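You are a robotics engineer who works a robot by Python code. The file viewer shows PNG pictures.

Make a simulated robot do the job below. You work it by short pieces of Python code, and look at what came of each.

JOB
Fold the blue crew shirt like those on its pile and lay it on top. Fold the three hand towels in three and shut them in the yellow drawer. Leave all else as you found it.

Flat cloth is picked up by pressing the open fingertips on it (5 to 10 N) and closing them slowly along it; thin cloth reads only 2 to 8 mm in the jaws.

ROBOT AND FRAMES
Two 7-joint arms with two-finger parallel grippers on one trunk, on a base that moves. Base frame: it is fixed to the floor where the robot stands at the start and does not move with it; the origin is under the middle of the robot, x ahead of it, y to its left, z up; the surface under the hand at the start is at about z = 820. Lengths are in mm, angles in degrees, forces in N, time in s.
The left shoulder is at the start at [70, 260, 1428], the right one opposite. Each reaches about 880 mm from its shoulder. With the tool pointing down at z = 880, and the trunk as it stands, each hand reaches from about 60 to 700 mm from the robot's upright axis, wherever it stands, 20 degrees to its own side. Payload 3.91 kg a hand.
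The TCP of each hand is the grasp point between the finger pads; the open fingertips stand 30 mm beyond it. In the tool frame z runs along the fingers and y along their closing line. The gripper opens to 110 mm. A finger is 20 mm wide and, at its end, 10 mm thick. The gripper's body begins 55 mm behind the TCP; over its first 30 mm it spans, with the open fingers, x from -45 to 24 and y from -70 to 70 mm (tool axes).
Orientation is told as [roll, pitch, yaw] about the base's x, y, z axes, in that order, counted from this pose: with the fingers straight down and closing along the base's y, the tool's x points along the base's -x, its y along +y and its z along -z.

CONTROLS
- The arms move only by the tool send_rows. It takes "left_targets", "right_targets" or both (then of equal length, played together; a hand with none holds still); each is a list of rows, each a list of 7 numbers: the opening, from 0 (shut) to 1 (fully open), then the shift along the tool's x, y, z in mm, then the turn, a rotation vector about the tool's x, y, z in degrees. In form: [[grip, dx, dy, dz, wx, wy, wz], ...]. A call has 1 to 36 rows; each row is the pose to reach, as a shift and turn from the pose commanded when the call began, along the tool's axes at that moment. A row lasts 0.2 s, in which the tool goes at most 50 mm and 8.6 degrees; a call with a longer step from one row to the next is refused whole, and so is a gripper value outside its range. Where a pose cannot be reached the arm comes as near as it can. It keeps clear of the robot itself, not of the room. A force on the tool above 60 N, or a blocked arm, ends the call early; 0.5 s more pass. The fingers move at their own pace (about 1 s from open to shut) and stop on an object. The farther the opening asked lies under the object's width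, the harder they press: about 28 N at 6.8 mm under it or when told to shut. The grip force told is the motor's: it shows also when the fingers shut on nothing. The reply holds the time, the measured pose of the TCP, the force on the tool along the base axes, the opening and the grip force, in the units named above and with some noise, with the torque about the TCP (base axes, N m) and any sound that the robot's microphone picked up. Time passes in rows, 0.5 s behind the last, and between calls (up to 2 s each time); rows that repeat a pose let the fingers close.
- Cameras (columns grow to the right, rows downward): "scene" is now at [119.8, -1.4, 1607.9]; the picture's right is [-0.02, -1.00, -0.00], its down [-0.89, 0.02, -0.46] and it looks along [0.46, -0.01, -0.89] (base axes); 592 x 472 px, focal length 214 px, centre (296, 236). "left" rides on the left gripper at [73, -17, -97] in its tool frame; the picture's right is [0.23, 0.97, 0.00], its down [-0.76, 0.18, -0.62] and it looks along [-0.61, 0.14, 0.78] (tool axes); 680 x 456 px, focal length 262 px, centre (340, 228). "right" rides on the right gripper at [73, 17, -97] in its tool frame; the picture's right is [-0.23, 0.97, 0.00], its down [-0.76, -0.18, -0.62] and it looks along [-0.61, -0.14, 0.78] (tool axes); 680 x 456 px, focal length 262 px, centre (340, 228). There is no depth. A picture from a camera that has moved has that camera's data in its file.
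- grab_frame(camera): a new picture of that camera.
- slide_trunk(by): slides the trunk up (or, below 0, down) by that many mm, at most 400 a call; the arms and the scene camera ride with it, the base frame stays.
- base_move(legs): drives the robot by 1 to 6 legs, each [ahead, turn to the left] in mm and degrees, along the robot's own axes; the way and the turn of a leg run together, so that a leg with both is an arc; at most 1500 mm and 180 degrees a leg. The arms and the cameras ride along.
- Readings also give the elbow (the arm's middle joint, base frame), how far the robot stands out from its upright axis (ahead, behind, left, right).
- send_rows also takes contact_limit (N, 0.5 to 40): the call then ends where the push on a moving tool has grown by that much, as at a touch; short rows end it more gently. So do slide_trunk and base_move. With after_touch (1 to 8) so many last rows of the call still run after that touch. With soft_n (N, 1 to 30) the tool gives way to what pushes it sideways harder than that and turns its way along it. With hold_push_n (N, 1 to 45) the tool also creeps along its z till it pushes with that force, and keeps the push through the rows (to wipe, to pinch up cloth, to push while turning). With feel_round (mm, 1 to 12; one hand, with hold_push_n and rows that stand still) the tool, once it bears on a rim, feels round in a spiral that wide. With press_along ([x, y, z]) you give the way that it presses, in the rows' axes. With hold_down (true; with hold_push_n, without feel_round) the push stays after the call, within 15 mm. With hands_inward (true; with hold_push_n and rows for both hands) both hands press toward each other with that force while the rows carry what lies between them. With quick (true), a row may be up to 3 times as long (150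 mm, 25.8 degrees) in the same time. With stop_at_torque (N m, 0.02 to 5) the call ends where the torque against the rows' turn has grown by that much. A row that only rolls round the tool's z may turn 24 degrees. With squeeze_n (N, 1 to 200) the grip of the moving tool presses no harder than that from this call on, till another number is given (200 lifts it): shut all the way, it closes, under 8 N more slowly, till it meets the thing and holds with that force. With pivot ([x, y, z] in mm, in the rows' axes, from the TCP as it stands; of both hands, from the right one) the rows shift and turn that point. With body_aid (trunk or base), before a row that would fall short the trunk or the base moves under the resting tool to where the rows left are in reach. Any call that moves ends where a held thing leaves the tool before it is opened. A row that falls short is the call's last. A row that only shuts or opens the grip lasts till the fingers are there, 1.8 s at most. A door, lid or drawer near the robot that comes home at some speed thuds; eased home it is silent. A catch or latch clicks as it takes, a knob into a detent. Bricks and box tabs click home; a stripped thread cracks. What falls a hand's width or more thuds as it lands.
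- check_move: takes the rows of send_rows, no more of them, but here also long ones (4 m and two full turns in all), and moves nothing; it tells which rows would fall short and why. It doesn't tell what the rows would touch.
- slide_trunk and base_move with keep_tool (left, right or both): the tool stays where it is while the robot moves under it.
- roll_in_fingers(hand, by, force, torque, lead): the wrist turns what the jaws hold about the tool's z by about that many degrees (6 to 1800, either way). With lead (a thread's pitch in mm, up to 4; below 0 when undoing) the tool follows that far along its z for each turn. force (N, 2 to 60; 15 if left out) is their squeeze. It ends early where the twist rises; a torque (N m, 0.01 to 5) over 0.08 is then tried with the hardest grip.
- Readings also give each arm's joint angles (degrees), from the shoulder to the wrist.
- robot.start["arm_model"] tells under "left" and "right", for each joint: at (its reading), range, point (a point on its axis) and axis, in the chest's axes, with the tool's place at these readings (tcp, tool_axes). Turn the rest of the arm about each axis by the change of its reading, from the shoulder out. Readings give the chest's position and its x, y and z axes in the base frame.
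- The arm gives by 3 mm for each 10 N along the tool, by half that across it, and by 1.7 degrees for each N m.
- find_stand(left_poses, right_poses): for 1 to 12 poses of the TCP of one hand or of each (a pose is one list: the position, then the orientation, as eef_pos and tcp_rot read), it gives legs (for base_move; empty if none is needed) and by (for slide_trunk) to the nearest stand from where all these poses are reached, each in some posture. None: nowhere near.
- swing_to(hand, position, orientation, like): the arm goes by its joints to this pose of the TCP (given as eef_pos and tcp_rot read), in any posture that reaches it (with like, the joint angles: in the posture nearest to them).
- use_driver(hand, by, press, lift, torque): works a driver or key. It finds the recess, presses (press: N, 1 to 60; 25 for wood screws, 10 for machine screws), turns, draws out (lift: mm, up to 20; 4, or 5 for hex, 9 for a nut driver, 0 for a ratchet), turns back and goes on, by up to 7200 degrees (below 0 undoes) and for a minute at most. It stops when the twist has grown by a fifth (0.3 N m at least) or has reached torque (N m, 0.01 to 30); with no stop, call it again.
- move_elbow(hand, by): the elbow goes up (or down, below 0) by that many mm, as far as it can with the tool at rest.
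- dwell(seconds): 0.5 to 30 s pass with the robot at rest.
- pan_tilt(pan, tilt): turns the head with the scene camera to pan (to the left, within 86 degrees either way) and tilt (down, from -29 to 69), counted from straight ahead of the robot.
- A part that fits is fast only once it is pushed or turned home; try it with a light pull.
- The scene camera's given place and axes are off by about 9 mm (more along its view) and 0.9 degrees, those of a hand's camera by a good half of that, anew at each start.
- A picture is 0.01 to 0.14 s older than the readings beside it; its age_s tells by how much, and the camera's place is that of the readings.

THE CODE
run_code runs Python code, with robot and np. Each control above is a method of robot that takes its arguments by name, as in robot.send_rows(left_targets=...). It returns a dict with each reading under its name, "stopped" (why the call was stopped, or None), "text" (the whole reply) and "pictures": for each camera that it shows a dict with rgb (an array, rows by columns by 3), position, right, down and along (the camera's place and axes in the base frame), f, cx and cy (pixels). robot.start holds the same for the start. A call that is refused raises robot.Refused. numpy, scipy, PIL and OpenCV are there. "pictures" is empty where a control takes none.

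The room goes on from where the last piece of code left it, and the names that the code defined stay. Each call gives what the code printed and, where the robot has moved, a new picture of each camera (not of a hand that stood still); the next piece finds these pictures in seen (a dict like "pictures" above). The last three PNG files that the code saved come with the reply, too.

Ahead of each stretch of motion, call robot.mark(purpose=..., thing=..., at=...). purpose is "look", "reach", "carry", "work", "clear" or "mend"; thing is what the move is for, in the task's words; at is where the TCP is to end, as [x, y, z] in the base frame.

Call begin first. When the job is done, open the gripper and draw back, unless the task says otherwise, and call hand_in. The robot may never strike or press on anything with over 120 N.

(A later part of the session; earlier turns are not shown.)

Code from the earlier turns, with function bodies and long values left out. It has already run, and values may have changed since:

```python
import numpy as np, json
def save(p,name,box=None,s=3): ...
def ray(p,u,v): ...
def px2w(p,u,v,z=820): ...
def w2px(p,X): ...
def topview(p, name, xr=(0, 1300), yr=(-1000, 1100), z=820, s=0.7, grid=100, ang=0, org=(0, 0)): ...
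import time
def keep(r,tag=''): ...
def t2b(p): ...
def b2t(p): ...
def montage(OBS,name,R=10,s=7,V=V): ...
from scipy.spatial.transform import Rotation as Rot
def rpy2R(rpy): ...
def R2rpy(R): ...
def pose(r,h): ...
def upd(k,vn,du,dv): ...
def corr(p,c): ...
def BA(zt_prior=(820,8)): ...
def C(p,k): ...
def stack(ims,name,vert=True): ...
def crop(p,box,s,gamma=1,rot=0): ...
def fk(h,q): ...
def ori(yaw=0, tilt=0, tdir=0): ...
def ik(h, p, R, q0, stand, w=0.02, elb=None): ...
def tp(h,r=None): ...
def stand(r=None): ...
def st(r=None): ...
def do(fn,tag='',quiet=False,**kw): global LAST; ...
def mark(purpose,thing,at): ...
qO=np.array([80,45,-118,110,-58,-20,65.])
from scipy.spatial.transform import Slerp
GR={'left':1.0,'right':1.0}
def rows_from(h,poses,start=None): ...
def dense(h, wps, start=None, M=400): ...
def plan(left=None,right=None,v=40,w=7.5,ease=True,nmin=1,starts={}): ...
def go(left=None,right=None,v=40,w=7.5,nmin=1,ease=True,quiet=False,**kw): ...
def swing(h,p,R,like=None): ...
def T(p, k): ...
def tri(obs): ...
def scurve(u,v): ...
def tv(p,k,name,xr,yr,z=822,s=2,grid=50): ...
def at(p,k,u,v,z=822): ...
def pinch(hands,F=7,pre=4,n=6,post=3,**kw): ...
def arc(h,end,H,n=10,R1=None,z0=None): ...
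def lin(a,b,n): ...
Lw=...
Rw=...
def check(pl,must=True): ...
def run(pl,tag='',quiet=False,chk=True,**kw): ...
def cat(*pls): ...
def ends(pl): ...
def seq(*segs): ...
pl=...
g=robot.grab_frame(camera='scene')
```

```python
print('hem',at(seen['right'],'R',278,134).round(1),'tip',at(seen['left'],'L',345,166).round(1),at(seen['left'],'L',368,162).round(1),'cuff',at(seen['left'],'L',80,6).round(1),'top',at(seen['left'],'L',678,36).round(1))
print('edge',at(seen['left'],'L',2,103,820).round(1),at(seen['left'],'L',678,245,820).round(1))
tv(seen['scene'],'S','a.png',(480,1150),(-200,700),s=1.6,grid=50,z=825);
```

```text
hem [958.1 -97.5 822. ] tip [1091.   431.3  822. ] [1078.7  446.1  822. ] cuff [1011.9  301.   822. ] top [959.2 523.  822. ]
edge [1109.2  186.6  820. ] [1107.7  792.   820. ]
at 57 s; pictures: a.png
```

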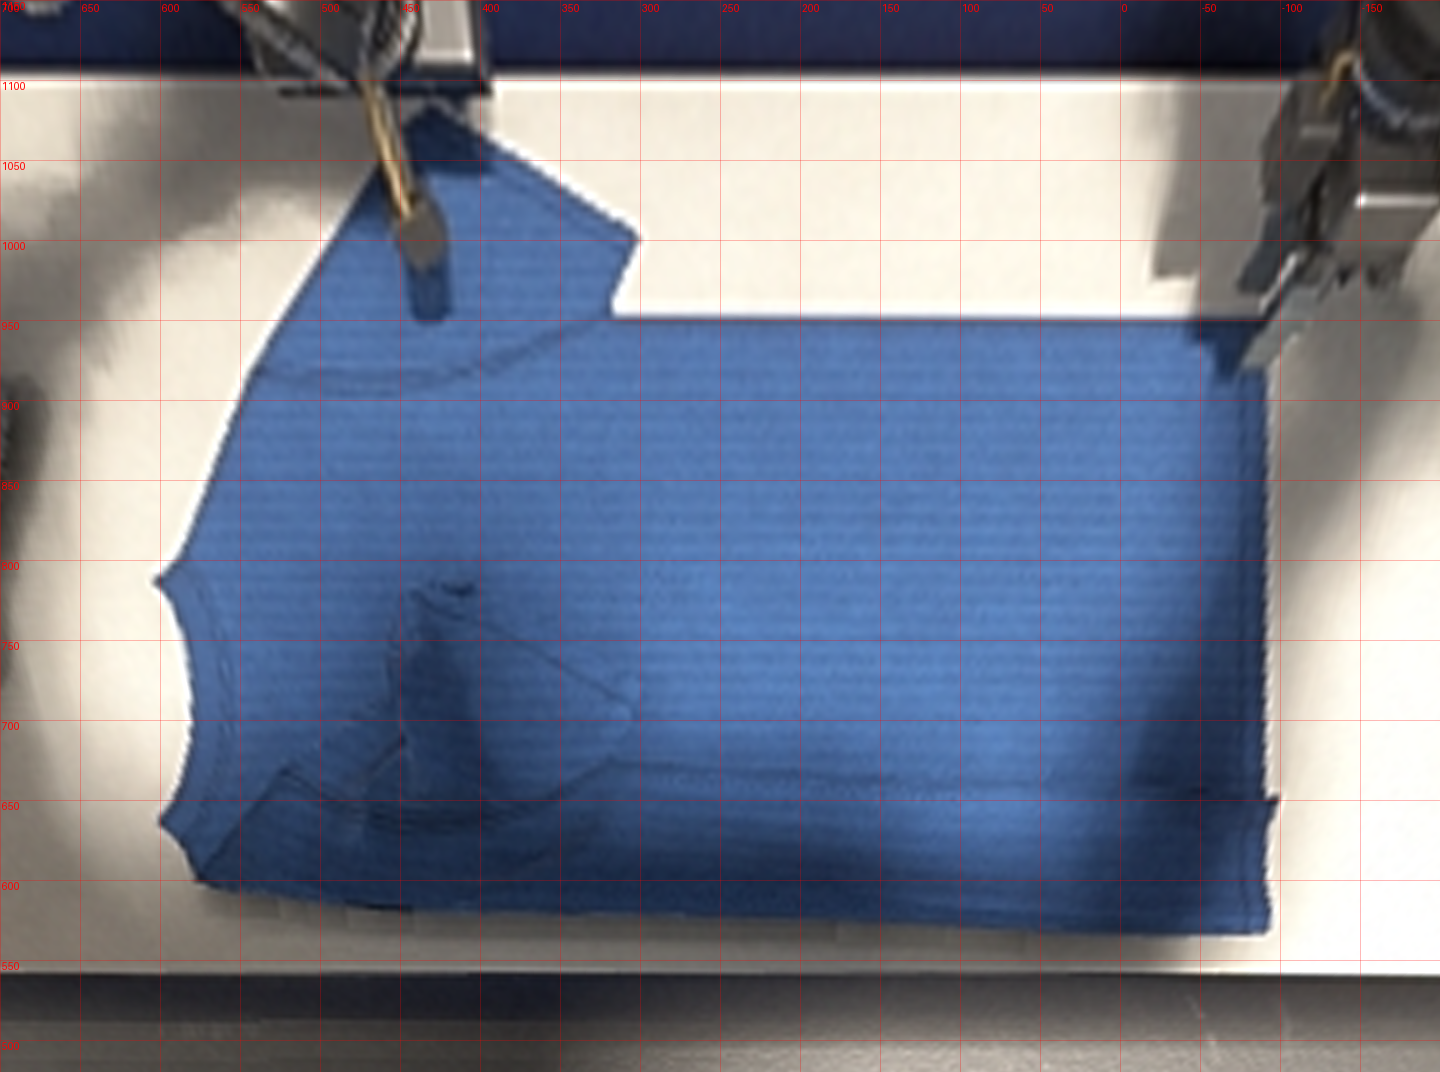

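```python
def pinch(hands,F=7,pre=3,n=4,post=1,shift={},**kw):
    rows={}
    for h in hands:
        R=tp(h)[1]; d=R.T@np.array(shift.get(h,(0,0,0)),float)
        rows[h+'_targets']=[[GR[h],0,0,0,0,0,0]]*pre+[[GR[h]*(1-(i+1)/n)]+[float(x) for x in d*(i+1)/n]+[0,0,0] for i in range(n)]+[[0]+[float(x) for x in d]+[0,0,0]]*post
    r=do('send_rows','pinch',hold_push_n=F,**rows,**kw)
    for h in hands: GR[h]=0
    return r
mark('reach','blue crew shirt',(1055,426,853))
go(left=[((1053,426,856),)],right=[((930,-75,856),)],v=20)
t=time.time(); pinch(['left','right'],pre=4,n=6,post=2,shift={'right':(-14,0,0)}); print(time.time()-t)
```

```text
check n=2: every row is in reach
t 58.3 stopped None stand [ 296.1  260.2    0.  1284.1]
  left [1052.6  426.3  856.7] [  0.1 -35.   -0.1] F [ 1.5 -1.6 -0.3] gap 33.3 gf 0.1 elb [ 721.  562. 1155.] q [70.0, 11.0, -93.0, 46.0, -39.0, -26.0, 114.0]
  right [929.5 -75.6 856.2] [ 0.  -0.2 89.7] F [-0.   0.1 -0.1] gap 34.6 gf 0.0 elb [ 720. -126. 1224.] q [83.0, 23.0, -118.0, 51.0, -61.0, 13.0, 33.0]
   left joints allow a turn about the tool's z of: [330.0, -200.0] | right joints allow a turn about the tool's z of: [160.0, -220.0]
t 60.9 stopped None stand [ 294.4  260.     0.  1284.1]
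  left [1058.7  425.7  852. ] [ -0.2 -35.2  -0. ] F [-0.2 -2.5  8.6] gap 2.9 gf 27.7 elb [ 721.  551. 1151.] q [70.0, 9.0, -93.0, 41.0, -38.0, -24.0, 111.0]
  right [915.9 -75.2 852.6] [-0.1  0.  89.9] F [ 1.8 -0.4  7.2] gap 5.7 gf 4.4 elb [ 715. -139. 1224.] q [82.0, 26.0, -117.0, 56.0, -61.0, 10.0, 35.0]
   left joints allow a turn about the tool's z of: [330.0, -200.0] | right joints allow a turn about the tool's z of: [160.0, -220.0]
47.16938519477844
at 61 s; pictures: scene, right, left
```

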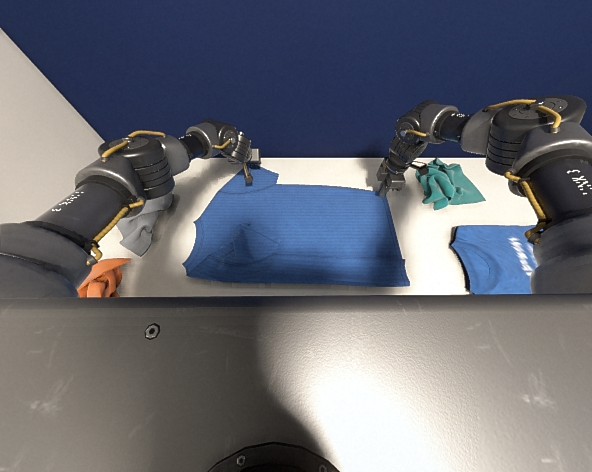

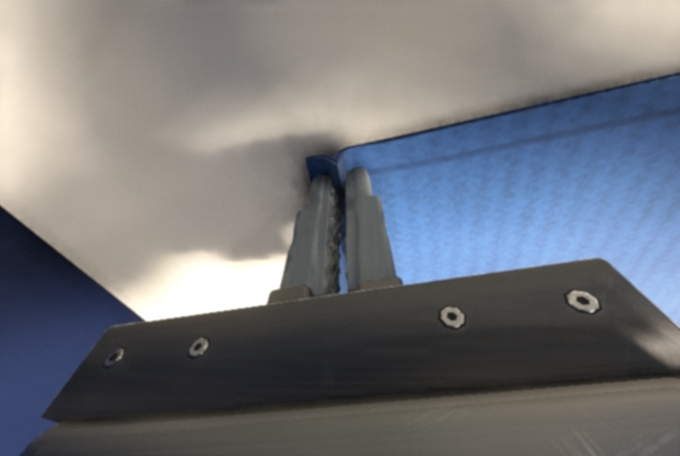

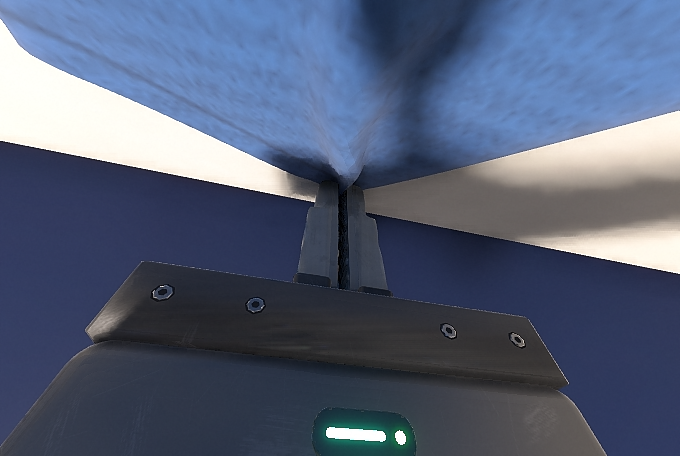

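```python
def roof(h,end,H,R1=None,n=8):
    p0,R0=tp(h); end=np.array(end,float); out=[]
    sl=Slerp([0,1],Rot.from_matrix([R0,R0 if R1 is None else R1]))
    for f,hh in zip([.125,.25,.375,.5,.625,.75,.875,1],[.33,.63,.9,1,.88,.6,.3,0]):
        p=p0+(end-p0)*f; p[2]+=H*hh; out.append((p,sl(f).as_matrix()))
    return out
pl=plan(left=roof('left',(642,426,866),155,ori(0,38)),right=roof('right',(796,-75,864),44),v=30)
mark('work','blue crew shirt',(642,426,866))
run(pl)
g=robot.grab_frame(camera='scene')
tv(g['pictures']['scene'],'S','a.png',(480,1150),(-200,700),s=1.6,grid=50,z=825);
```

```text
check n=19: every row is in reach
t 67.0 stopped None stand [ 296.4  260.1    0.  1284.2]
  left [642.4 426.3 863.7] [  0.3 -37.7  -0.2] F [ 3.2 -2.8  0.8] gap 2.8 gf 28.1 elb [411. 672. 940.] q [4.0, 27.0, -41.0, 135.0, -58.0, -96.0, 105.0]
  right [795.7 -75.4 860.7] [-0.1  0.  90. ] F [0.5 0.2 1.4] gap 5.8 gf 4.8 elb [ 662. -233. 1237.] q [83.0, 42.0, -113.0, 95.0, -63.0, -7.0, 52.0]
   left joints allow a turn about the tool's z of: [280.0, -60.0] | right joints allow a turn about the tool's z of: [120.0, -230.0]
at 67 s; pictures: scene, right, left, a.png
```

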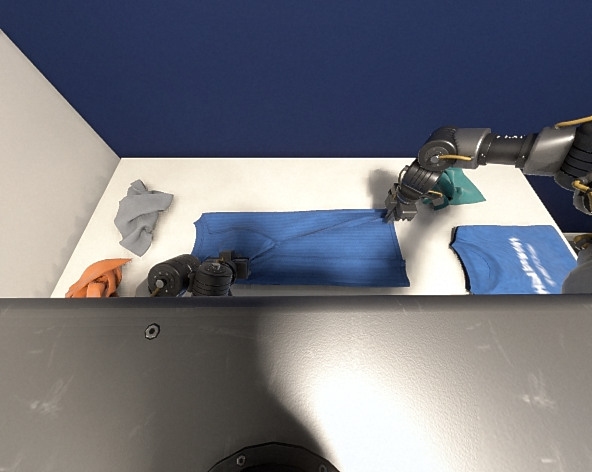

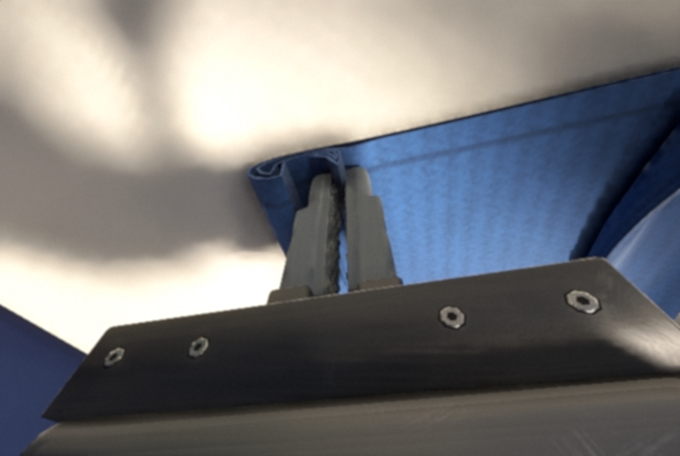

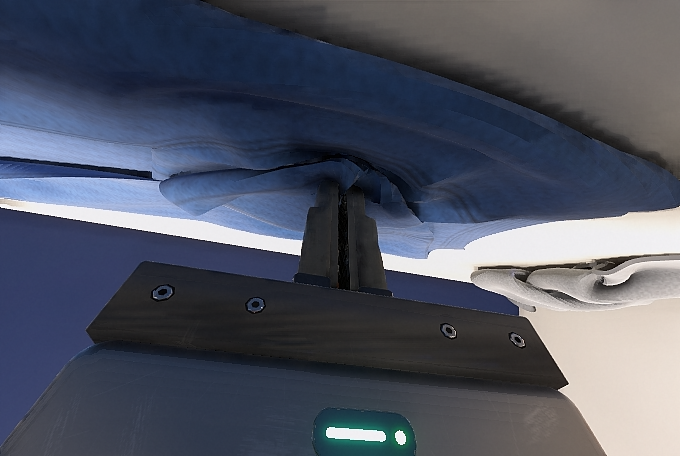

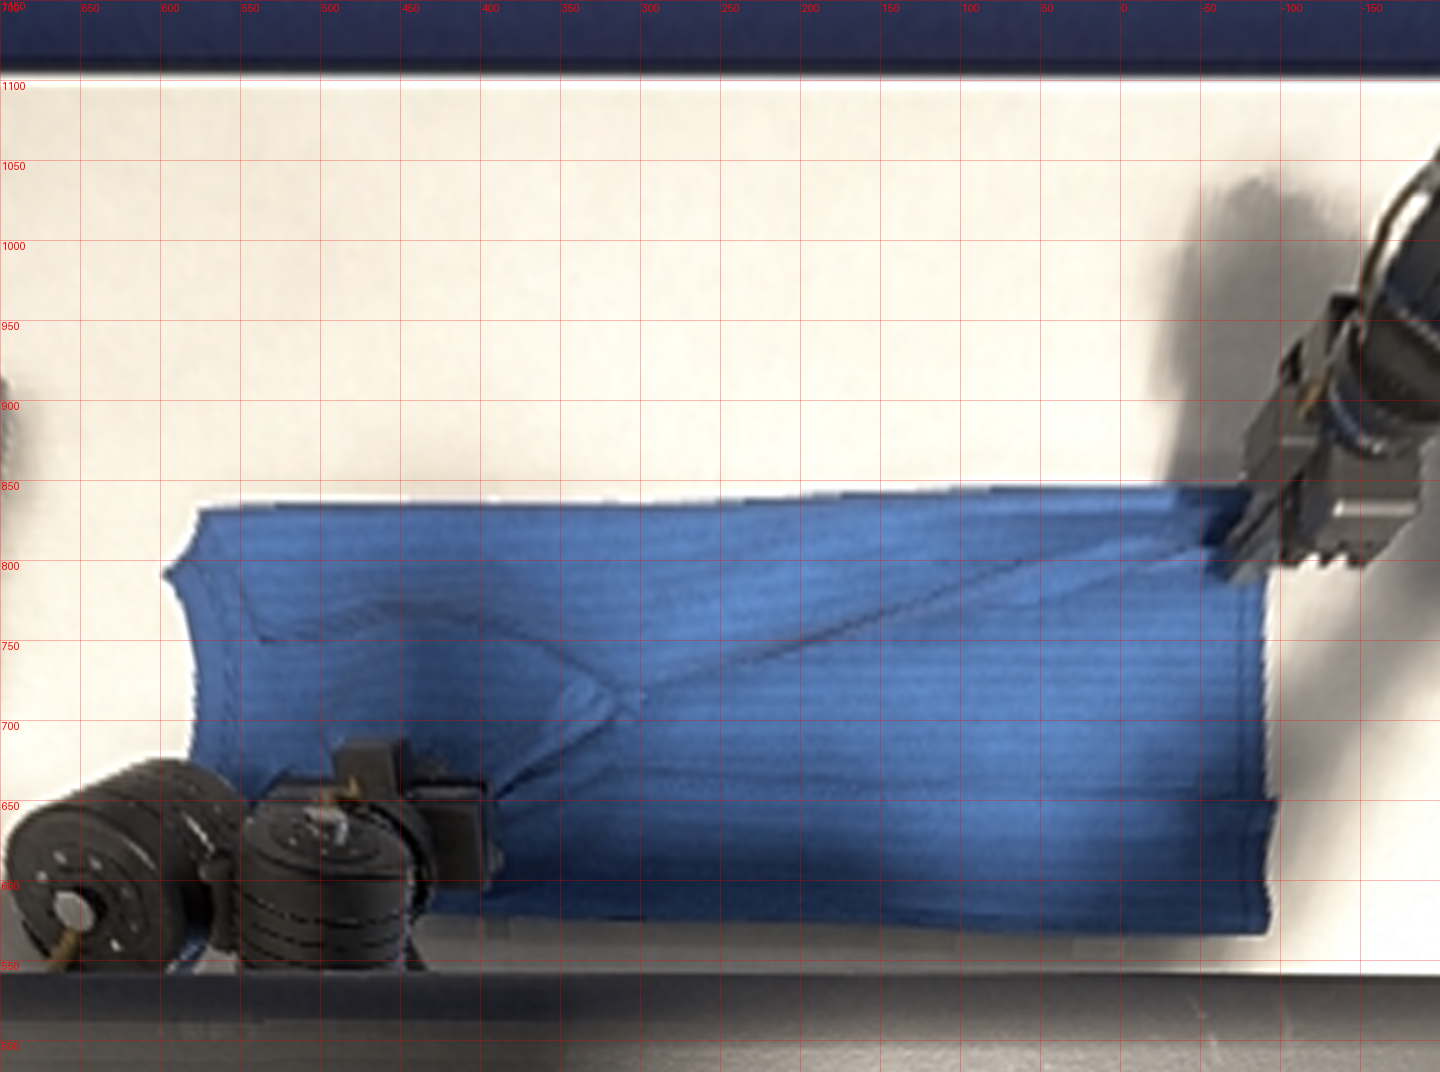

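```python
Lw=[((680,428,950),ori(0,35)),((745,430,1020),),((835,432,1048),),((920,432,1025),),((975,430,965),),((925,432,995),),((868,434,1003),),((800,432,965),),((738,429,915),),((680,426,867),ori(0,33))]
Rw=[((805,-73,882),),((822,-71,897),),((850,-69,903),),((874,-69,897),),((892,-71,882),),((874,-69,892),),((854,-67,896),),((834,-69,889),),((815,-72,877),),((797,-75,864),)]
mark('mend','blue crew shirt',(680,426,867))
go(left=Lw,right=Rw,v=36)
g=robot.grab_frame(camera='scene')
tv(g['pictures']['scene'],'S','a.png',(480,1150),(-200,700),s=1.6,grid=50,z=825);
```

```text
check n=24: left hand would fall short: row 7, 8, 9, 10 (row 7: joint 5, 6 at its end (1 is at the shoulder); short by 11.0 mm and 0.0 degrees; another posture of the arm reaches the last pose; with body_aid the robot looks for a place from which the rows are in reach)
Traceback (most recent call last):
  File "code29", line 5, in <module>
    go(left=Lw,right=Rw,v=36)
    ~~^^^^^^^^^^^^^^^^^^^^^^^
  File "code14", line 50, in go
    return run(plan(left,right,v,w,ease,nmin),quiet=quiet,**kw)
  File "code24", line 10, in run
    if chk: check(pl)
            ~~~~~^^^^
  File "code24", line 7, in check
    if must and not ok: raise RuntimeError('not in reach')
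                        ^^^^^^^^^^^^^^^^^^^^^^^^^^^^^^^^^^
RuntimeError: not in reach
at 67 s; pictures: scene
```

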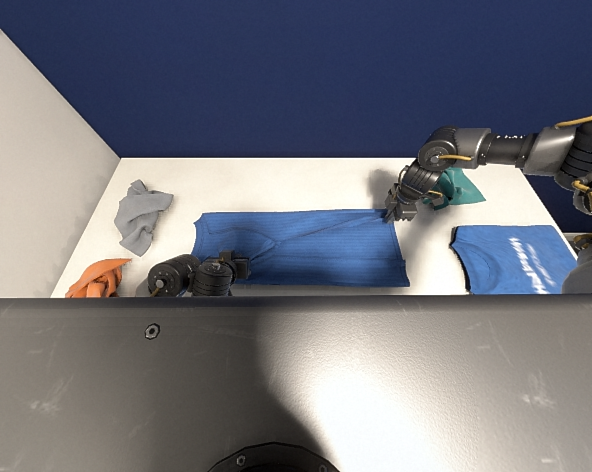

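```python
do('move_elbow',hand='left',by=200)
pl=plan(left=Lw,right=Rw,v=36)
if check(pl,False):
    run(pl,chk=False)
    g=robot.grab_frame(camera='scene')
    tv(g['pictures']['scene'],'S','a.png',(480,1150),(-200,700),s=1.6,grid=50,z=825);
```

```text
t 69.8 stopped None stand [ 296.8  259.1    0.  1284.1]
  left [642.8 424.9 863.6] [  0.4 -37.6  -0.2] F [ 2.2 -2.7  0.9] gap 2.8 gf 28.1 elb [ 689.  655. 1136.] q [69.0, 24.0, -143.0, 135.0, 23.0, -97.0, 114.0]
  right [796.1 -76.  860.4] [-0.1  0.  89.9] F [0.2 0.3 1.5] gap 5.8 gf 4.2 elb [ 661. -233. 1237.] q [83.0, 42.0, -113.0, 95.0, -63.0, -7.0, 52.0]
check n=24: left hand would fall short: row 7, 8, 9, 10 (row 7: joint 5, 6 at its end (1 is at the shoulder); short by 8.0 mm and 0.0 degrees; another posture of the arm reaches the last pose; with body_aid the robot looks for a place from which the rows are in reach)
at 70 s; pictures: scene
```

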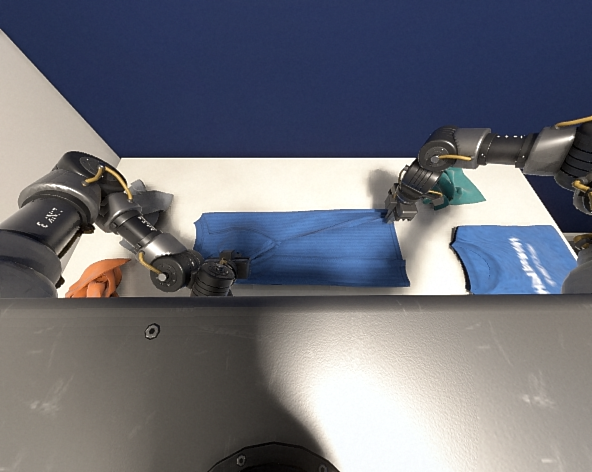

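```python
base=[w[0] for w in Lw]
def tipfix(p,t,t0=35):  # keep the pad corner where it would be at lean t0
    c=lambda t: ori(0,t)@np.array([10,0,30.])
    return np.array(p)+c(t0)-c(t)
for name,tl in dict(a=[22,12,10,15,20,20,20,20,20,20],b=[42,48,50,48,45,45,45,42,38,33],c=[15,5,5,10,15,15,15,15,15,15]).items():
    L2_=[(tipfix(p,t),ori(0,t)) for p,t in zip(base,tl)]
    pl=plan(left=L2_,right=Rw,v=36); print(name); check(pl,False)
```

```text
a
check n=24: left hand would fall short: row 4, 5, 6, 7, 8, 9, 10, 11, 12, 13, 14, 15, 16, 17, 18, 19, 20, 21 (row 4: joint 5, 6 at its end (1 is at the shoulder); short by 20.0 mm and 3.0 degrees; another posture of the arm reaches the last pose; with body_aid the robot looks for a place from which the rows are in reach)
b
check n=24: left hand would fall short: row 4, 5 (row 4: joint 4 at its end (1 is at the shoulder); short by 21.0 mm and 1.0 degrees; another posture of the arm reaches the last pose; with body_aid the robot looks for a place from which the rows are in reach)
c
check n=24: left hand would fall short: row 4, 5, 6, 7, 8, 9, 10, 11, 12, 13, 14, 15, 16, 17, 18, 19, 20, 21, 22 (row 4: joint 5, 6 at its end (1 is at the shoulder); short by 36.0 mm and 6.0 degrees; another posture of the arm reaches the last pose; with body_aid the robot looks for a place from which the rows are in reach)
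at 70 s; pictures: scene
```

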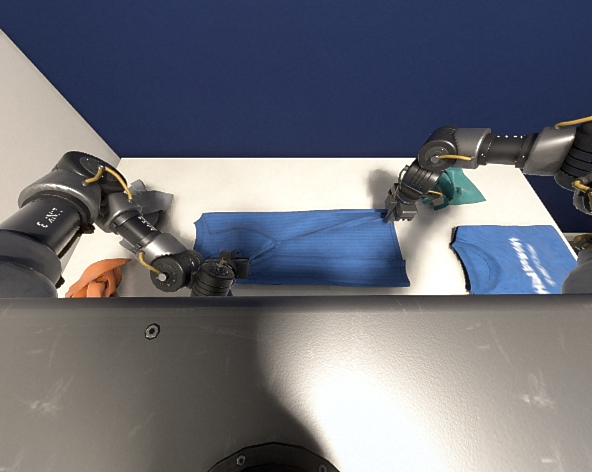

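```python
for tl in ([36,38,44,46,45,45,44,40,36,33],[35,36,41,44,44,44,42,38,35,33]):
    L2_=[(tipfix(p,t),ori(0,t)) for p,t in zip(base,tl)]
    pl=plan(left=L2_,right=Rw,v=36)
    if check(pl,False):
        run(pl,chk=False)
        g=robot.grab_frame(camera='scene')
        tv(g['pictures']['scene'],'S','a.png',(480,1150),(-200,700),s=1.6,grid=50,z=825); break
```

```text
check n=24: every row is in reach
t 76.0 stopped None stand [ 296.6  260.     0.  1283.9]
  left [680.1 427.  866.5] [ -0.  -32.8  -0. ] F [ 2.1 -1.9  0.4] gap 2.8 gf 28.1 elb [ 557.  731. 1032.] q [38.0, 38.0, -95.0, 131.0, 27.0, -93.0, 67.0]
  right [796.9 -74.6 864.3] [-0.1  0.  89.9] F [0.3 0.2 0.2] gap 5.6 gf 3.5 elb [ 662. -233. 1239.] q [84.0, 42.0, -113.0, 95.0, -63.0, -7.0, 52.0]
   left joints allow a turn about the tool's z of: [240.0, -100.0] | right joints allow a turn about the tool's z of: [120.0, -230.0]
at 76 s; pictures: scene, right, left, a.png
```

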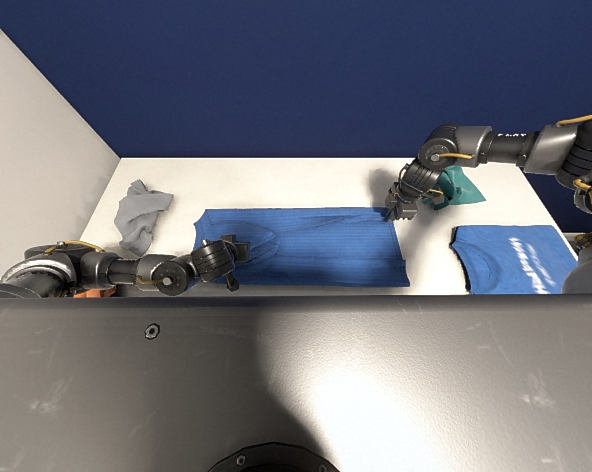

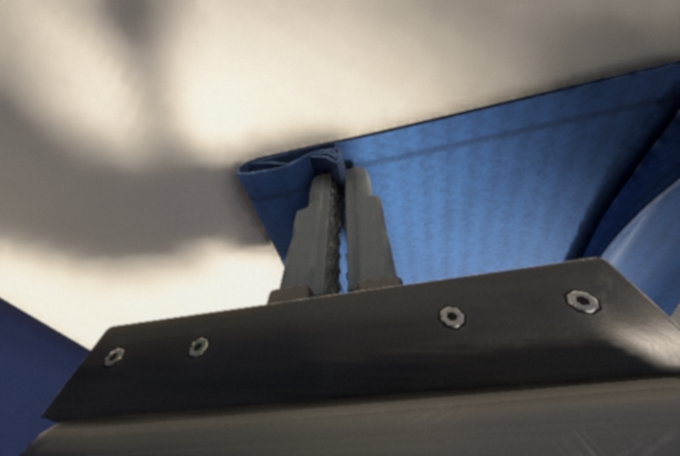

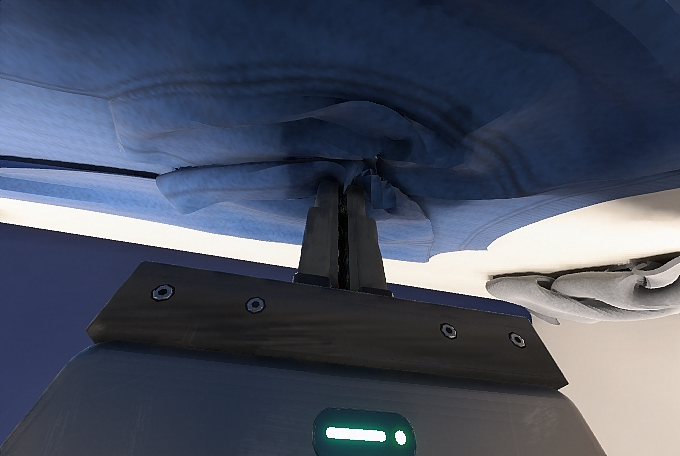

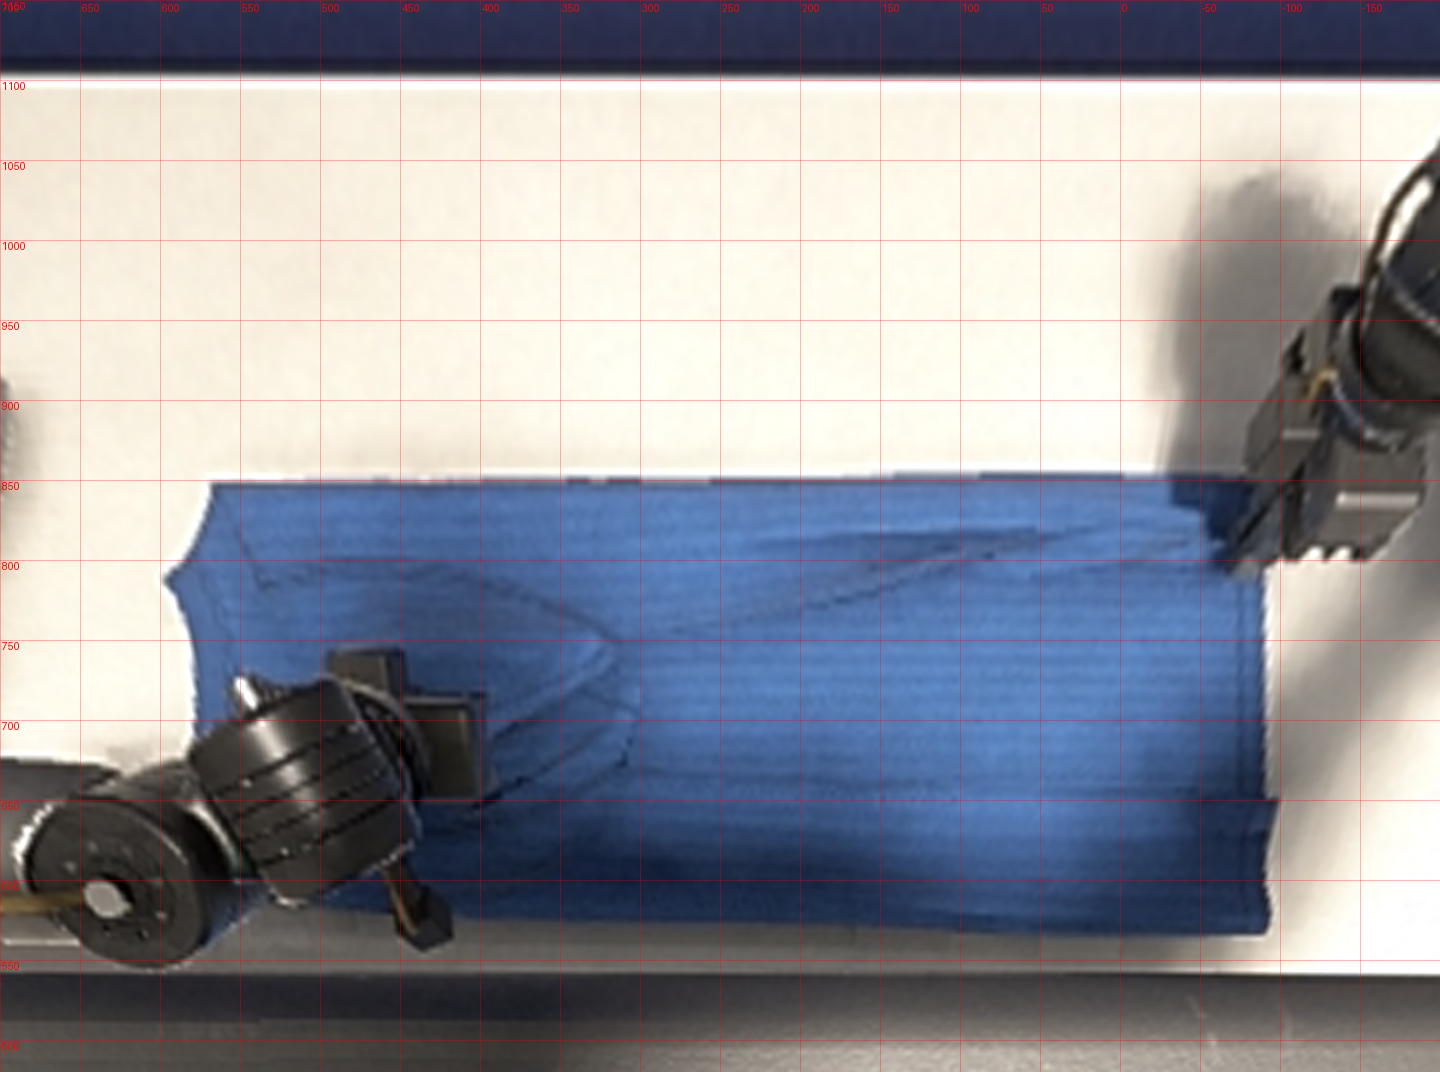

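```python
mark('clear','blue crew shirt',(660,426,930))
pl=seq(dict(left=[((672,426,867),None,0.2)],right=[((785,-74,864),None,0.28)],v=4,ease=False),
       dict(left=[((645,426,870),None,0.2)],right=[((715,-72,861),None,0.28)],v=15,ease=False),
       dict(left=[((665,440,925),ori(0,35),0.4)],right=[((720,-75,935),None,0.4)],v=30))
run(pl)
g=robot.grab_frame(camera='scene')
tv(g['pictures']['scene'],'S','a.png',(480,1150),(-200,700),s=1.6,grid=50,z=825);
```

```text
check n=11: every row is in reach
t 79.0 stopped None stand [ 296.3  260.3    0.  1282.4]
  left [665.6 440.4 925. ] [ -0.2 -35.4  -0. ] F [ 1.9 -2.  -0.6] gap 43.6 gf 0.1 elb [ 580.  747. 1065.] q [45.0, 41.0, -99.0, 142.0, 21.0, -101.0, 76.0]
  right [719.6 -75.  935.7] [ 0.1 -0.  89.9] F [-0.  -0.2 -0.2] gap 44.4 gf 0.0 elb [ 628. -275. 1281.] q [92.0, 51.0, -112.0, 120.0, -71.0, -9.0, 67.0]
   left joints allow a turn about the tool's z of: [260.0, -100.0] | right joints allow a turn about the tool's z of: [100.0, -240.0]
at 79 s; pictures: scene, right, left, a.png
```

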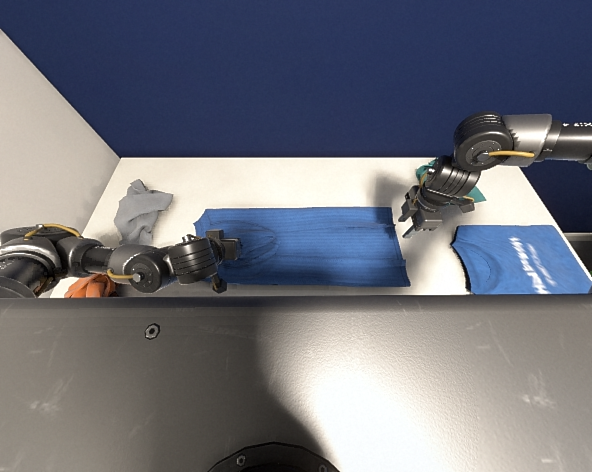

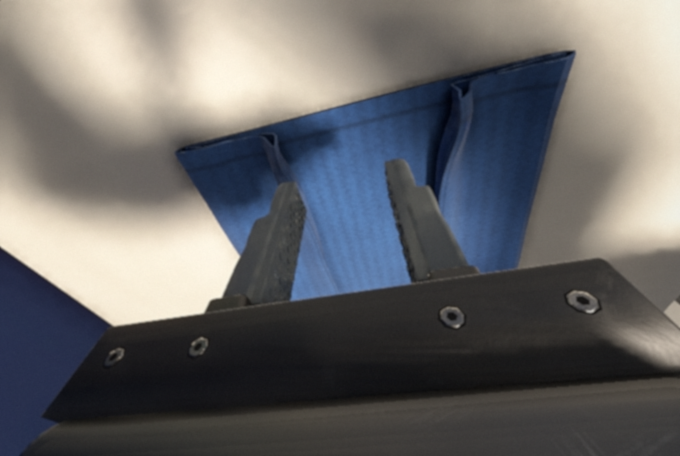

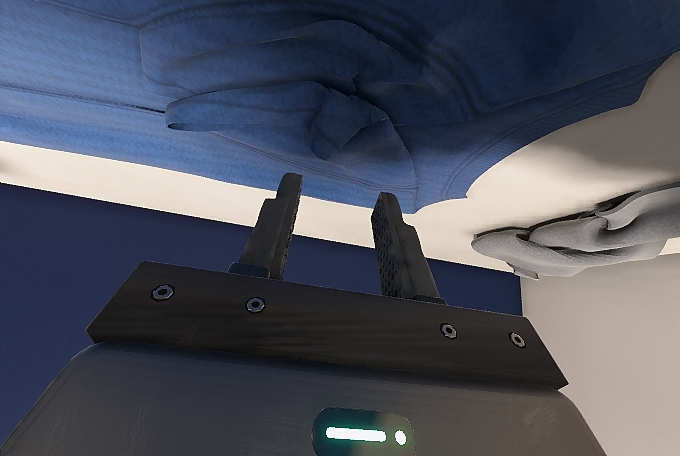

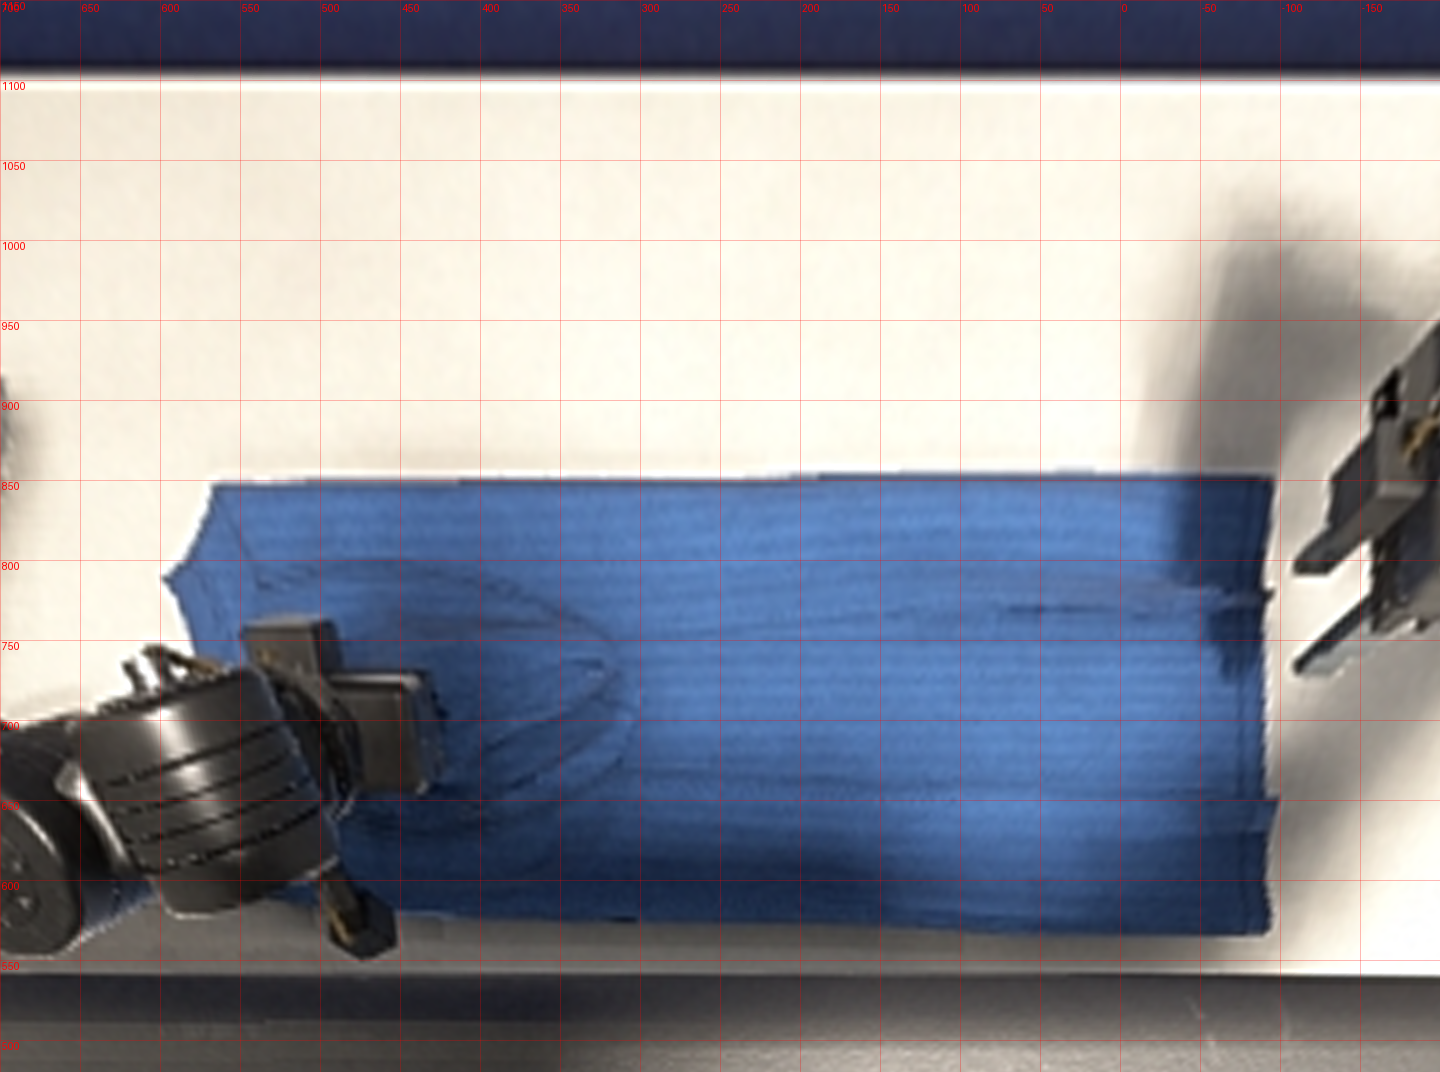

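```python
def segd(a,b,c,d,n=12):
    A=a+(b-a)*np.linspace(0,1,n)[:,None]; B=c+(d-c)*np.linspace(0,1,n)[:,None]
    return np.min(np.linalg.norm(A[:,None]-B[None],axis=2))
def links(pts,p,R):
    return [(pts[1],pts[3],62),(pts[3],pts[4],55),(pts[4],pts[5],55),(pts[5],p-R[:,2]*80,52),(p+R@[0,-60,-75],p+R@[0,60,-75],35),(p+R@[73,0,-97],p+R@[40,0,-130],25)]
def chestd(L,s):
    Rc=Rot.from_euler('z',s[2],degrees=True).as_matrix(); c=np.array([s[0],s[1],s[3]]); m=1e9
    for i,(a,b,r) in enumerate(L):
        X=(a+(b-a)*np.linspace(0.35 if i==0 else 0,1,12)[:,None]-c)@Rc
        d=np.linalg.norm(np.maximum(np.maximum(np.array([-150,-185,-200])-X,X-np.array([150,185,75])),0),axis=1).min()-r; m=min(m,d)
    return m
def both(pl_,Rl_,pr_,Rr_,s,ql=None,qr=None):
    ql,el,ptl=ik('left',pl_,Rl_,qO if ql is None else ql,s); qr,er,ptr=ik('right',pr_,Rr_,qO if qr is None else qr,s)
    A=links(ptl,np.array(pl_,float),Rl_);B=links(ptr,np.array(pr_,float),Rr_)
    d=min(segd(a,b,c,e)-r1-r2 for a,b,r1 in A for c,e,r2 in B)
    return dict(ql=ql.round(),qr=qr.round(),el=round(el),er=round(er),arm=round(d),cl=round(chestd(A,s)),cr=round(chestd(B,s)),ebl=ptl[3].round(),ebr=ptr[3].round())
def show(d): print('  ',' '.join(f'{k}={v.astype(int).tolist() if hasattr(v,"astype") else v}' for k,v in d.items()))
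qO2=np.array([80,20,-125,80,-50,-10,-20.])
for s in [(240,260,-10,1280),(200,200,0,1280),(220,150,10,1280),(200,100,15,1280),(230,200,5,1250),(180,150,0,1250)]:
    print(s)
    show(both((590,-60,853),ori(-180),(833,-60,853),ori(180),s,qO2,qO2))
    show(both((590,238,1080),ori(-180),(833,238,1080),ori(180),s,qO2,qO2))
print('end')
for s in [(240,260,30,1280),(260,260,35,1280),(280,300,25,1280),(296,260,30,1280),(280,350,25,1280)]:
    print(s)
    show(both((590,238,1080),ori(-180),(833,238,1080),ori(180),s,qO2,qO2))
    show(both((605,550,853),ori(-180),(825,550,853),ori(180),s,qO2,qO2))
```

```text
(240, 260, -10, 1280)
   ql=[59, -21, -84, 62, -71, -33, -9] qr=[87, 9, -134, 55, -50, 21, -45] el=63 er=0 arm=68 cl=-33 cr=39 ebl=[615, 291, 1105] ebr=[628, -107, 1242]
   ql=[116, 3, -104, 129, -64, 12, 46] qr=[109, -21, -124, 51, -66, 39, -25] el=0 er=6 arm=30 cl=20 cr=-22 ebl=[691, 433, 1439] ebr=[617, 92, 1377]
(200, 200, 0, 1280)
   ql=[58, -21, -84, 64, -70, -34, -19] qr=[87, 15, -131, 58, -52, 18, -40] el=66 er=0 arm=93 cl=-34 cr=51 ebl=[561, 296, 1100] ebr=[640, -136, 1242]
   ql=[114, 5, -105, 121, -67, 14, 26] qr=[112, -21, -144, 49, -47, 53, -8] el=0 er=3 arm=23 cl=25 cr=-20 ebl=[621, 461, 1425] ebr=[601, 93, 1384]
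(220, 150, 10, 1280)
   ql=[53, -21, -84, 72, -72, -38, -23] qr=[88, 30, -125, 79, -54, 5, -29] el=72 er=0 arm=93 cl=-38 cr=77 ebl=[542, 304, 1075] ebr=[697, -200, 1253]
   ql=[114, 2, -104, 121, -67, 14, 19] qr=[107, -9, -119, 53, -74, 32, -17] el=0 er=0 arm=72 cl=19 cr=1 ebl=[591, 463, 1426] ebr=[671, 55, 1373]
(200, 100, 15, 1280)
   ql=[55, -21, -85, 71, -74, -36, -26] qr=[88, 30, -124, 78, -55, 5, -26] el=63 er=0 arm=93 cl=-37 cr=78 ebl=[514, 283, 1085] ebr=[705, -209, 1250]
   ql=[113, 4, -105, 116, -68, 15, 6] qr=[108, -13, -132, 45, -67, 44, -14] el=0 er=0 arm=52 cl=24 cr=-6 ebl=[541, 460, 1421] ebr=[646, 64, 1370]
(230, 200, 5, 1250)
   ql=[58, -21, -85, 74, -70, -32, -14] qr=[92, 30, -126, 79, -56, 8, -34] el=84 er=0 arm=93 cl=-34 cr=76 ebl=[582, 327, 1072] ebr=[677, -187, 1244]
   ql=[117, 0, -100, 121, -67, 18, 28] qr=[110, -8, -116, 58, -76, 32, -20] el=0 er=0 arm=70 cl=13 cr=2 ebl=[617, 466, 1419] ebr=[666, 58, 1366]
(180, 150, 0, 1250)
   ql=[68, -21, -88, 65, -78, -23, -9] qr=[89, 8, -132, 52, -54, 24, -38] el=40 er=0 arm=51 cl=-27 cr=38 ebl=[566, 246, 1120] ebr=[627, -139, 1225]
   ql=[118, 13, -106, 123, -67, 18, 19] qr=[114, -21, -142, 48, -39, 52, -1] el=0 er=30 arm=38 cl=40 cr=-22 ebl=[585, 467, 1420] ebr=[577, 44, 1366]
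end
(240, 260, 30, 1280)
   ql=[107, -21, -92, 101, -68, 12, 6] qr=[115, 42, -117, 109, -75, 15, 5] el=40 er=0 arm=93 cl=-23 cr=95 ebl=[536, 542, 1380] ebr=[787, 9, 1396]
   ql=[88, 5, -123, 95, -57, -5, -30] qr=[79, -19, -145, 21, -53, 40, 0] el=0 er=3 arm=32 cl=31 cr=-15 ebl=[496, 713, 1248] ebr=[657, 360, 1187]
(260, 260, 35, 1280)
   ql=[107, -21, -92, 105, -63, 11, 5] qr=[119, 49, -119, 119, -76, 13, 12] el=54 er=0 arm=93 cl=-24 cr=107 ebl=[530, 566, 1382] ebr=[819, 6, 1395]
   ql=[87, 0, -122, 94, -58, -5, -32] qr=[82, -5, -121, 41, -63, 17, -3] el=0 er=0 arm=70 cl=23 cr=11 ebl=[491, 710, 1246] ebr=[733, 348, 1210]
(280, 300, 25, 1280)
   ql=[108, -21, -91, 107, -65, 12, 17] qr=[117, 40, -117, 117, -73, 14, 8] el=45 er=0 arm=93 cl=-24 cr=93 ebl=[597, 554, 1388] ebr=[802, 9, 1404]
   ql=[87, 8, -123, 109, -59, -14, -16] qr=[81, -15, -124, 39, -62, 18, -4] el=0 er=0 arm=59 cl=36 cr=-7 ebl=[565, 746, 1241] ebr=[723, 352, 1209]
(296, 260, 30, 1280)
   ql=[110, -21, -91, 111, -65, 12, 16] qr=[118, 41, -118, 122, -72, 13, 17] el=37 er=0 arm=93 cl=-25 cr=94 ebl=[587, 539, 1396] ebr=[838, 8, 1408]
   ql=[87, 9, -123, 108, -58, -12, -24] qr=[81, -13, -122, 39, -63, 17, -1] el=0 er=0 arm=67 cl=38 cr=-5 ebl=[537, 735, 1245] ebr=[738, 344, 1208]
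(280, 350, 25, 1280)
   ql=[106, -21, -91, 106, -59, 9, 17] qr=[119, 48, -119, 120, -74, 13, 4] el=74 er=0 arm=78 cl=-23 cr=105 ebl=[601, 605, 1375] ebr=[788, 11, 1399]
   ql=[85, 0, -121, 108, -61, -14, -10] qr=[82, -3, -116, 58, -64, 6, -1] el=0 er=0 arm=70 cl=22 cr=15 ebl=[584, 753, 1234] ebr=[771, 342, 1216]
at 79 s; pictures: none, as the robot has not moved
```

```python
def tcp_for(c,R):  # TCP so that the fingertip's middle is at c
    return np.array(c,float)-R@np.array([0,0,30.])
qLf=np.array([80,0,-110,80,-60,-10,60.]); qRf=np.array([85,10,-125,60,-55,10,-120.])
def trial(v,z,tl,tr,s,un=600,uf=825):
    Rl=ori(-90,tl,90);Rr=ori(-90,tr,90)
    return both(tcp_for((un,v,z),Rl),Rl,tcp_for((uf,v,z),Rr),Rr,s,qLf,qRf)
for s in [(296,260,-10,1282),(240,260,-10,1282),(200,260,-5,1282),(200,260,0,1282),(200,200,0,1282),(240,260,-18,1282)]:
    print(s)
    show(trial(-72,828,-30,0,s)); show(trial(90,960,-20,0,s)); show(trial(238,1060,0,15,s))
print('end')
for s in [(296,260,20,1282),(240,260,20,1282),(200,260,20,1282),(200,260,10,1282),(240,260,30,1282)]:
    print(s)
    show(trial(238,1060,-20,0,s)); show(trial(380,960,0,15,s)); show(trial(550,830,0,25,s))
```

```text
(296, 260, -10, 1282)
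   ql=[62, -19, -100, 75, -49, -29, 89] qr=[89, 20, -128, 77, -53, 8, -130] el=0 er=0 arm=48 cl=-28 cr=59 ebl=[682, 299, 1116] ebr=[660, -175, 1259]
   ql=[88, -8, -97, 117, -70, -19, 132] qr=[101, 6, -116, 85, -66, 13, -111] el=0 er=0 arm=41 cl=6 cr=32 ebl=[761, 359, 1267] ebr=[687, -85, 1340]
   ql=[114, -1, -96, 135, -69, 12, 147] qr=[105, -1, -103, 81, -64, 21, -103] el=0 er=0 arm=39 cl=13 cr=16 ebl=[746, 410, 1432] ebr=[687, -35, 1375]
(240, 260, -10, 1282)
   ql=[65, -18, -99, 68, -48, -22, 84] qr=[88, 12, -131, 57, -52, 19, -137] el=0 er=0 arm=48 cl=-24 cr=44 ebl=[638, 306, 1128] ebr=[623, -125, 1246]
   ql=[87, -2, -96, 110, -68, -15, 119] qr=[100, 0, -120, 66, -66, 20, -121] el=0 er=0 arm=41 cl=16 cr=20 ebl=[716, 393, 1260] ebr=[638, -44, 1330]
   ql=[110, 5, -96, 127, -74, 13, 133] qr=[105, -8, -108, 61, -64, 30, -115] el=0 er=0 arm=39 cl=26 cr=4 ebl=[706, 444, 1409] ebr=[633, 8, 1369]
(200, 260, -5, 1282)
   ql=[56, -21, -83, 56, -51, -26, 60] qr=[87, 13, -134, 50, -51, 24, -138] el=8 er=0 arm=48 cl=-35 cr=48 ebl=[563, 325, 1095] ebr=[611, -103, 1239]
   ql=[86, -5, -94, 98, -68, -10, 106] qr=[99, 2, -123, 60, -66, 24, -125] el=0 er=0 arm=41 cl=11 cr=26 ebl=[658, 417, 1253] ebr=[623, -27, 1326]
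   ql=[107, 3, -94, 114, -80, 14, 117] qr=[105, -5, -113, 55, -64, 34, -118] el=0 er=0 arm=39 cl=23 cr=9 ebl=[654, 468, 1388] ebr=[615, 27, 1367]
(200, 260, 0, 1282)
   ql=[53, -21, -83, 59, -46, -26, 54] qr=[88, 23, -131, 60, -52, 18, -136] el=29 er=0 arm=48 cl=-38 cr=65 ebl=[544, 356, 1078] ebr=[626, -127, 1249]
   ql=[85, -10, -93, 93, -68, -9, 101] qr=[100, 11, -121, 69, -66, 19, -121] el=0 er=0 arm=41 cl=1 cr=43 ebl=[635, 422, 1250] ebr=[643, -48, 1332]
   ql=[105, -3, -93, 109, -82, 14, 112] qr=[105, 4, -110, 65, -65, 28, -114] el=0 er=0 arm=39 cl=13 cr=27 ebl=[633, 472, 1381] ebr=[639, 2, 1370]
(200, 200, 0, 1282)
   ql=[66, -20, -100, 65, -48, -14, 75] qr=[88, 18, -129, 61, -53, 16, -131] el=0 er=0 arm=48 cl=-26 cr=56 ebl=[584, 305, 1135] ebr=[636, -154, 1247]
   ql=[87, -1, -95, 104, -67, -9, 103] qr=[99, 4, -120, 64, -67, 21, -118] el=0 er=0 arm=41 cl=18 cr=28 ebl=[646, 420, 1257] ebr=[647, -57, 1326]
   ql=[108, 6, -96, 118, -78, 14, 113] qr=[104, -5, -111, 55, -65, 31, -113] el=0 er=0 arm=39 cl=30 cr=9 ebl=[632, 471, 1395] ebr=[635, 4, 1365]
(240, 260, -18, 1282)
   ql=[65, -9, -97, 77, -48, -27, 90] qr=[85, -5, -141, 40, -49, 32, -138] el=0 er=0 arm=48 cl=-5 cr=14 ebl=[677, 299, 1124] ebr=[596, -76, 1227]
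   ql=[89, 5, -98, 118, -67, -17, 128] qr=[99, -15, -126, 50, -64, 31, -128] el=0 er=0 arm=41 cl=30 cr=-7 ebl=[748, 370, 1272] ebr=[604, -1, 1319]
   ql=[114, 12, -101, 135, -69, 12, 142] qr=[110, -21, -124, 53, -47, 45, -108] el=0 er=3 arm=39 cl=38 cr=-22 ebl=[731, 423, 1429] ebr=[589, 41, 1382]
end
(296, 260, 20, 1282)
   ql=[100, -9, -87, 120, -67, 2, 112] qr=[115, 28, -113, 112, -71, 16, -77] el=0 er=0 arm=41 cl=3 cr=70 ebl=[644, 570, 1349] ebr=[804, 8, 1418]
   ql=[98, -4, -104, 124, -74, -2, 108] qr=[96, 19, -108, 99, -58, 1, -80] el=0 er=0 arm=39 cl=12 cr=56 ebl=[643, 600, 1324] ebr=[827, 78, 1313]
   ql=[83, 22, -118, 118, -66, -20, 73] qr=[76, -3, -108, 59, -44, 0, -97] el=0 er=0 arm=44 cl=63 cr=12 ebl=[567, 761, 1224] ebr=[774, 212, 1185]
(240, 260, 20, 1282)
   ql=[98, -8, -87, 108, -70, 5, 99] qr=[113, 27, -114, 99, -74, 18, -90] el=0 er=0 arm=41 cl=4 cr=69 ebl=[590, 575, 1336] ebr=[752, 15, 1406]
   ql=[96, -3, -102, 112, -76, 1, 95] qr=[96, 18, -108, 86, -59, 7, -90] el=0 er=0 arm=39 cl=14 cr=55 ebl=[587, 607, 1313] ebr=[771, 82, 1308]
   ql=[83, 20, -115, 107, -65, -14, 66] qr=[77, -8, -111, 40, -43, 13, -105] el=0 er=0 arm=44 cl=58 cr=3 ebl=[522, 746, 1227] ebr=[703, 238, 1185]
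(200, 260, 20, 1282)
   ql=[97, -9, -87, 99, -71, 8, 91] qr=[111, 25, -115, 88, -75, 20, -99] el=0 er=0 arm=41 cl=3 cr=65 ebl=[551, 570, 1331] ebr=[715, 28, 1399]
   ql=[95, -4, -102, 102, -77, 2, 86] qr=[95, 16, -109, 75, -59, 11, -98] el=0 er=0 arm=39 cl=13 cr=52 ebl=[548, 603, 1308] ebr=[730, 93, 1305]
   ql=[84, 17, -114, 98, -65, -9, 60] qr=[76, -16, -132, 21, -31, 34, -95] el=0 er=0 arm=44 cl=53 cr=-11 ebl=[493, 731, 1228] ebr=[634, 273, 1175]
(200, 260, 10, 1282)
   ql=[98, 2, -88, 110, -69, 5, 101] qr=[109, 9, -115, 72, -75, 24, -108] el=0 er=0 arm=41 cl=24 cr=35 ebl=[596, 575, 1339] ebr=[676, 50, 1391]
   ql=[96, 6, -104, 114, -75, 0, 96] qr=[94, -1, -111, 57, -60, 19, -106] el=0 er=0 arm=39 cl=33 cr=19 ebl=[593, 607, 1316] ebr=[679, 118, 1297]
   ql=[84, 30, -116, 108, -64, -14, 67] qr=[77, -21, -137, 28, -19, 28, -88] el=0 er=34 arm=44 cl=75 cr=-21 ebl=[530, 747, 1231] ebr=[613, 226, 1181]
(240, 260, 30, 1282)
   ql=[97, -18, -85, 98, -71, 8, 89] qr=[117, 41, -118, 111, -74, 16, -83] el=0 er=0 arm=41 cl=-14 cr=94 ebl=[544, 569, 1329] ebr=[783, 9, 1408]
   ql=[95, -13, -101, 101, -78, 2, 84] qr=[98, 33, -111, 99, -57, 2, -83] el=0 er=0 arm=39 cl=-4 cr=81 ebl=[540, 602, 1306] ebr=[808, 80, 1317]
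   ql=[83, 8, -114, 96, -66, -9, 58] qr=[78, 11, -107, 62, -42, 1, -97] el=0 er=0 arm=44 cl=35 cr=40 ebl=[483, 727, 1225] ebr=[769, 216, 1192]
at 79 s; pictures: none, as the robot has not moved
```

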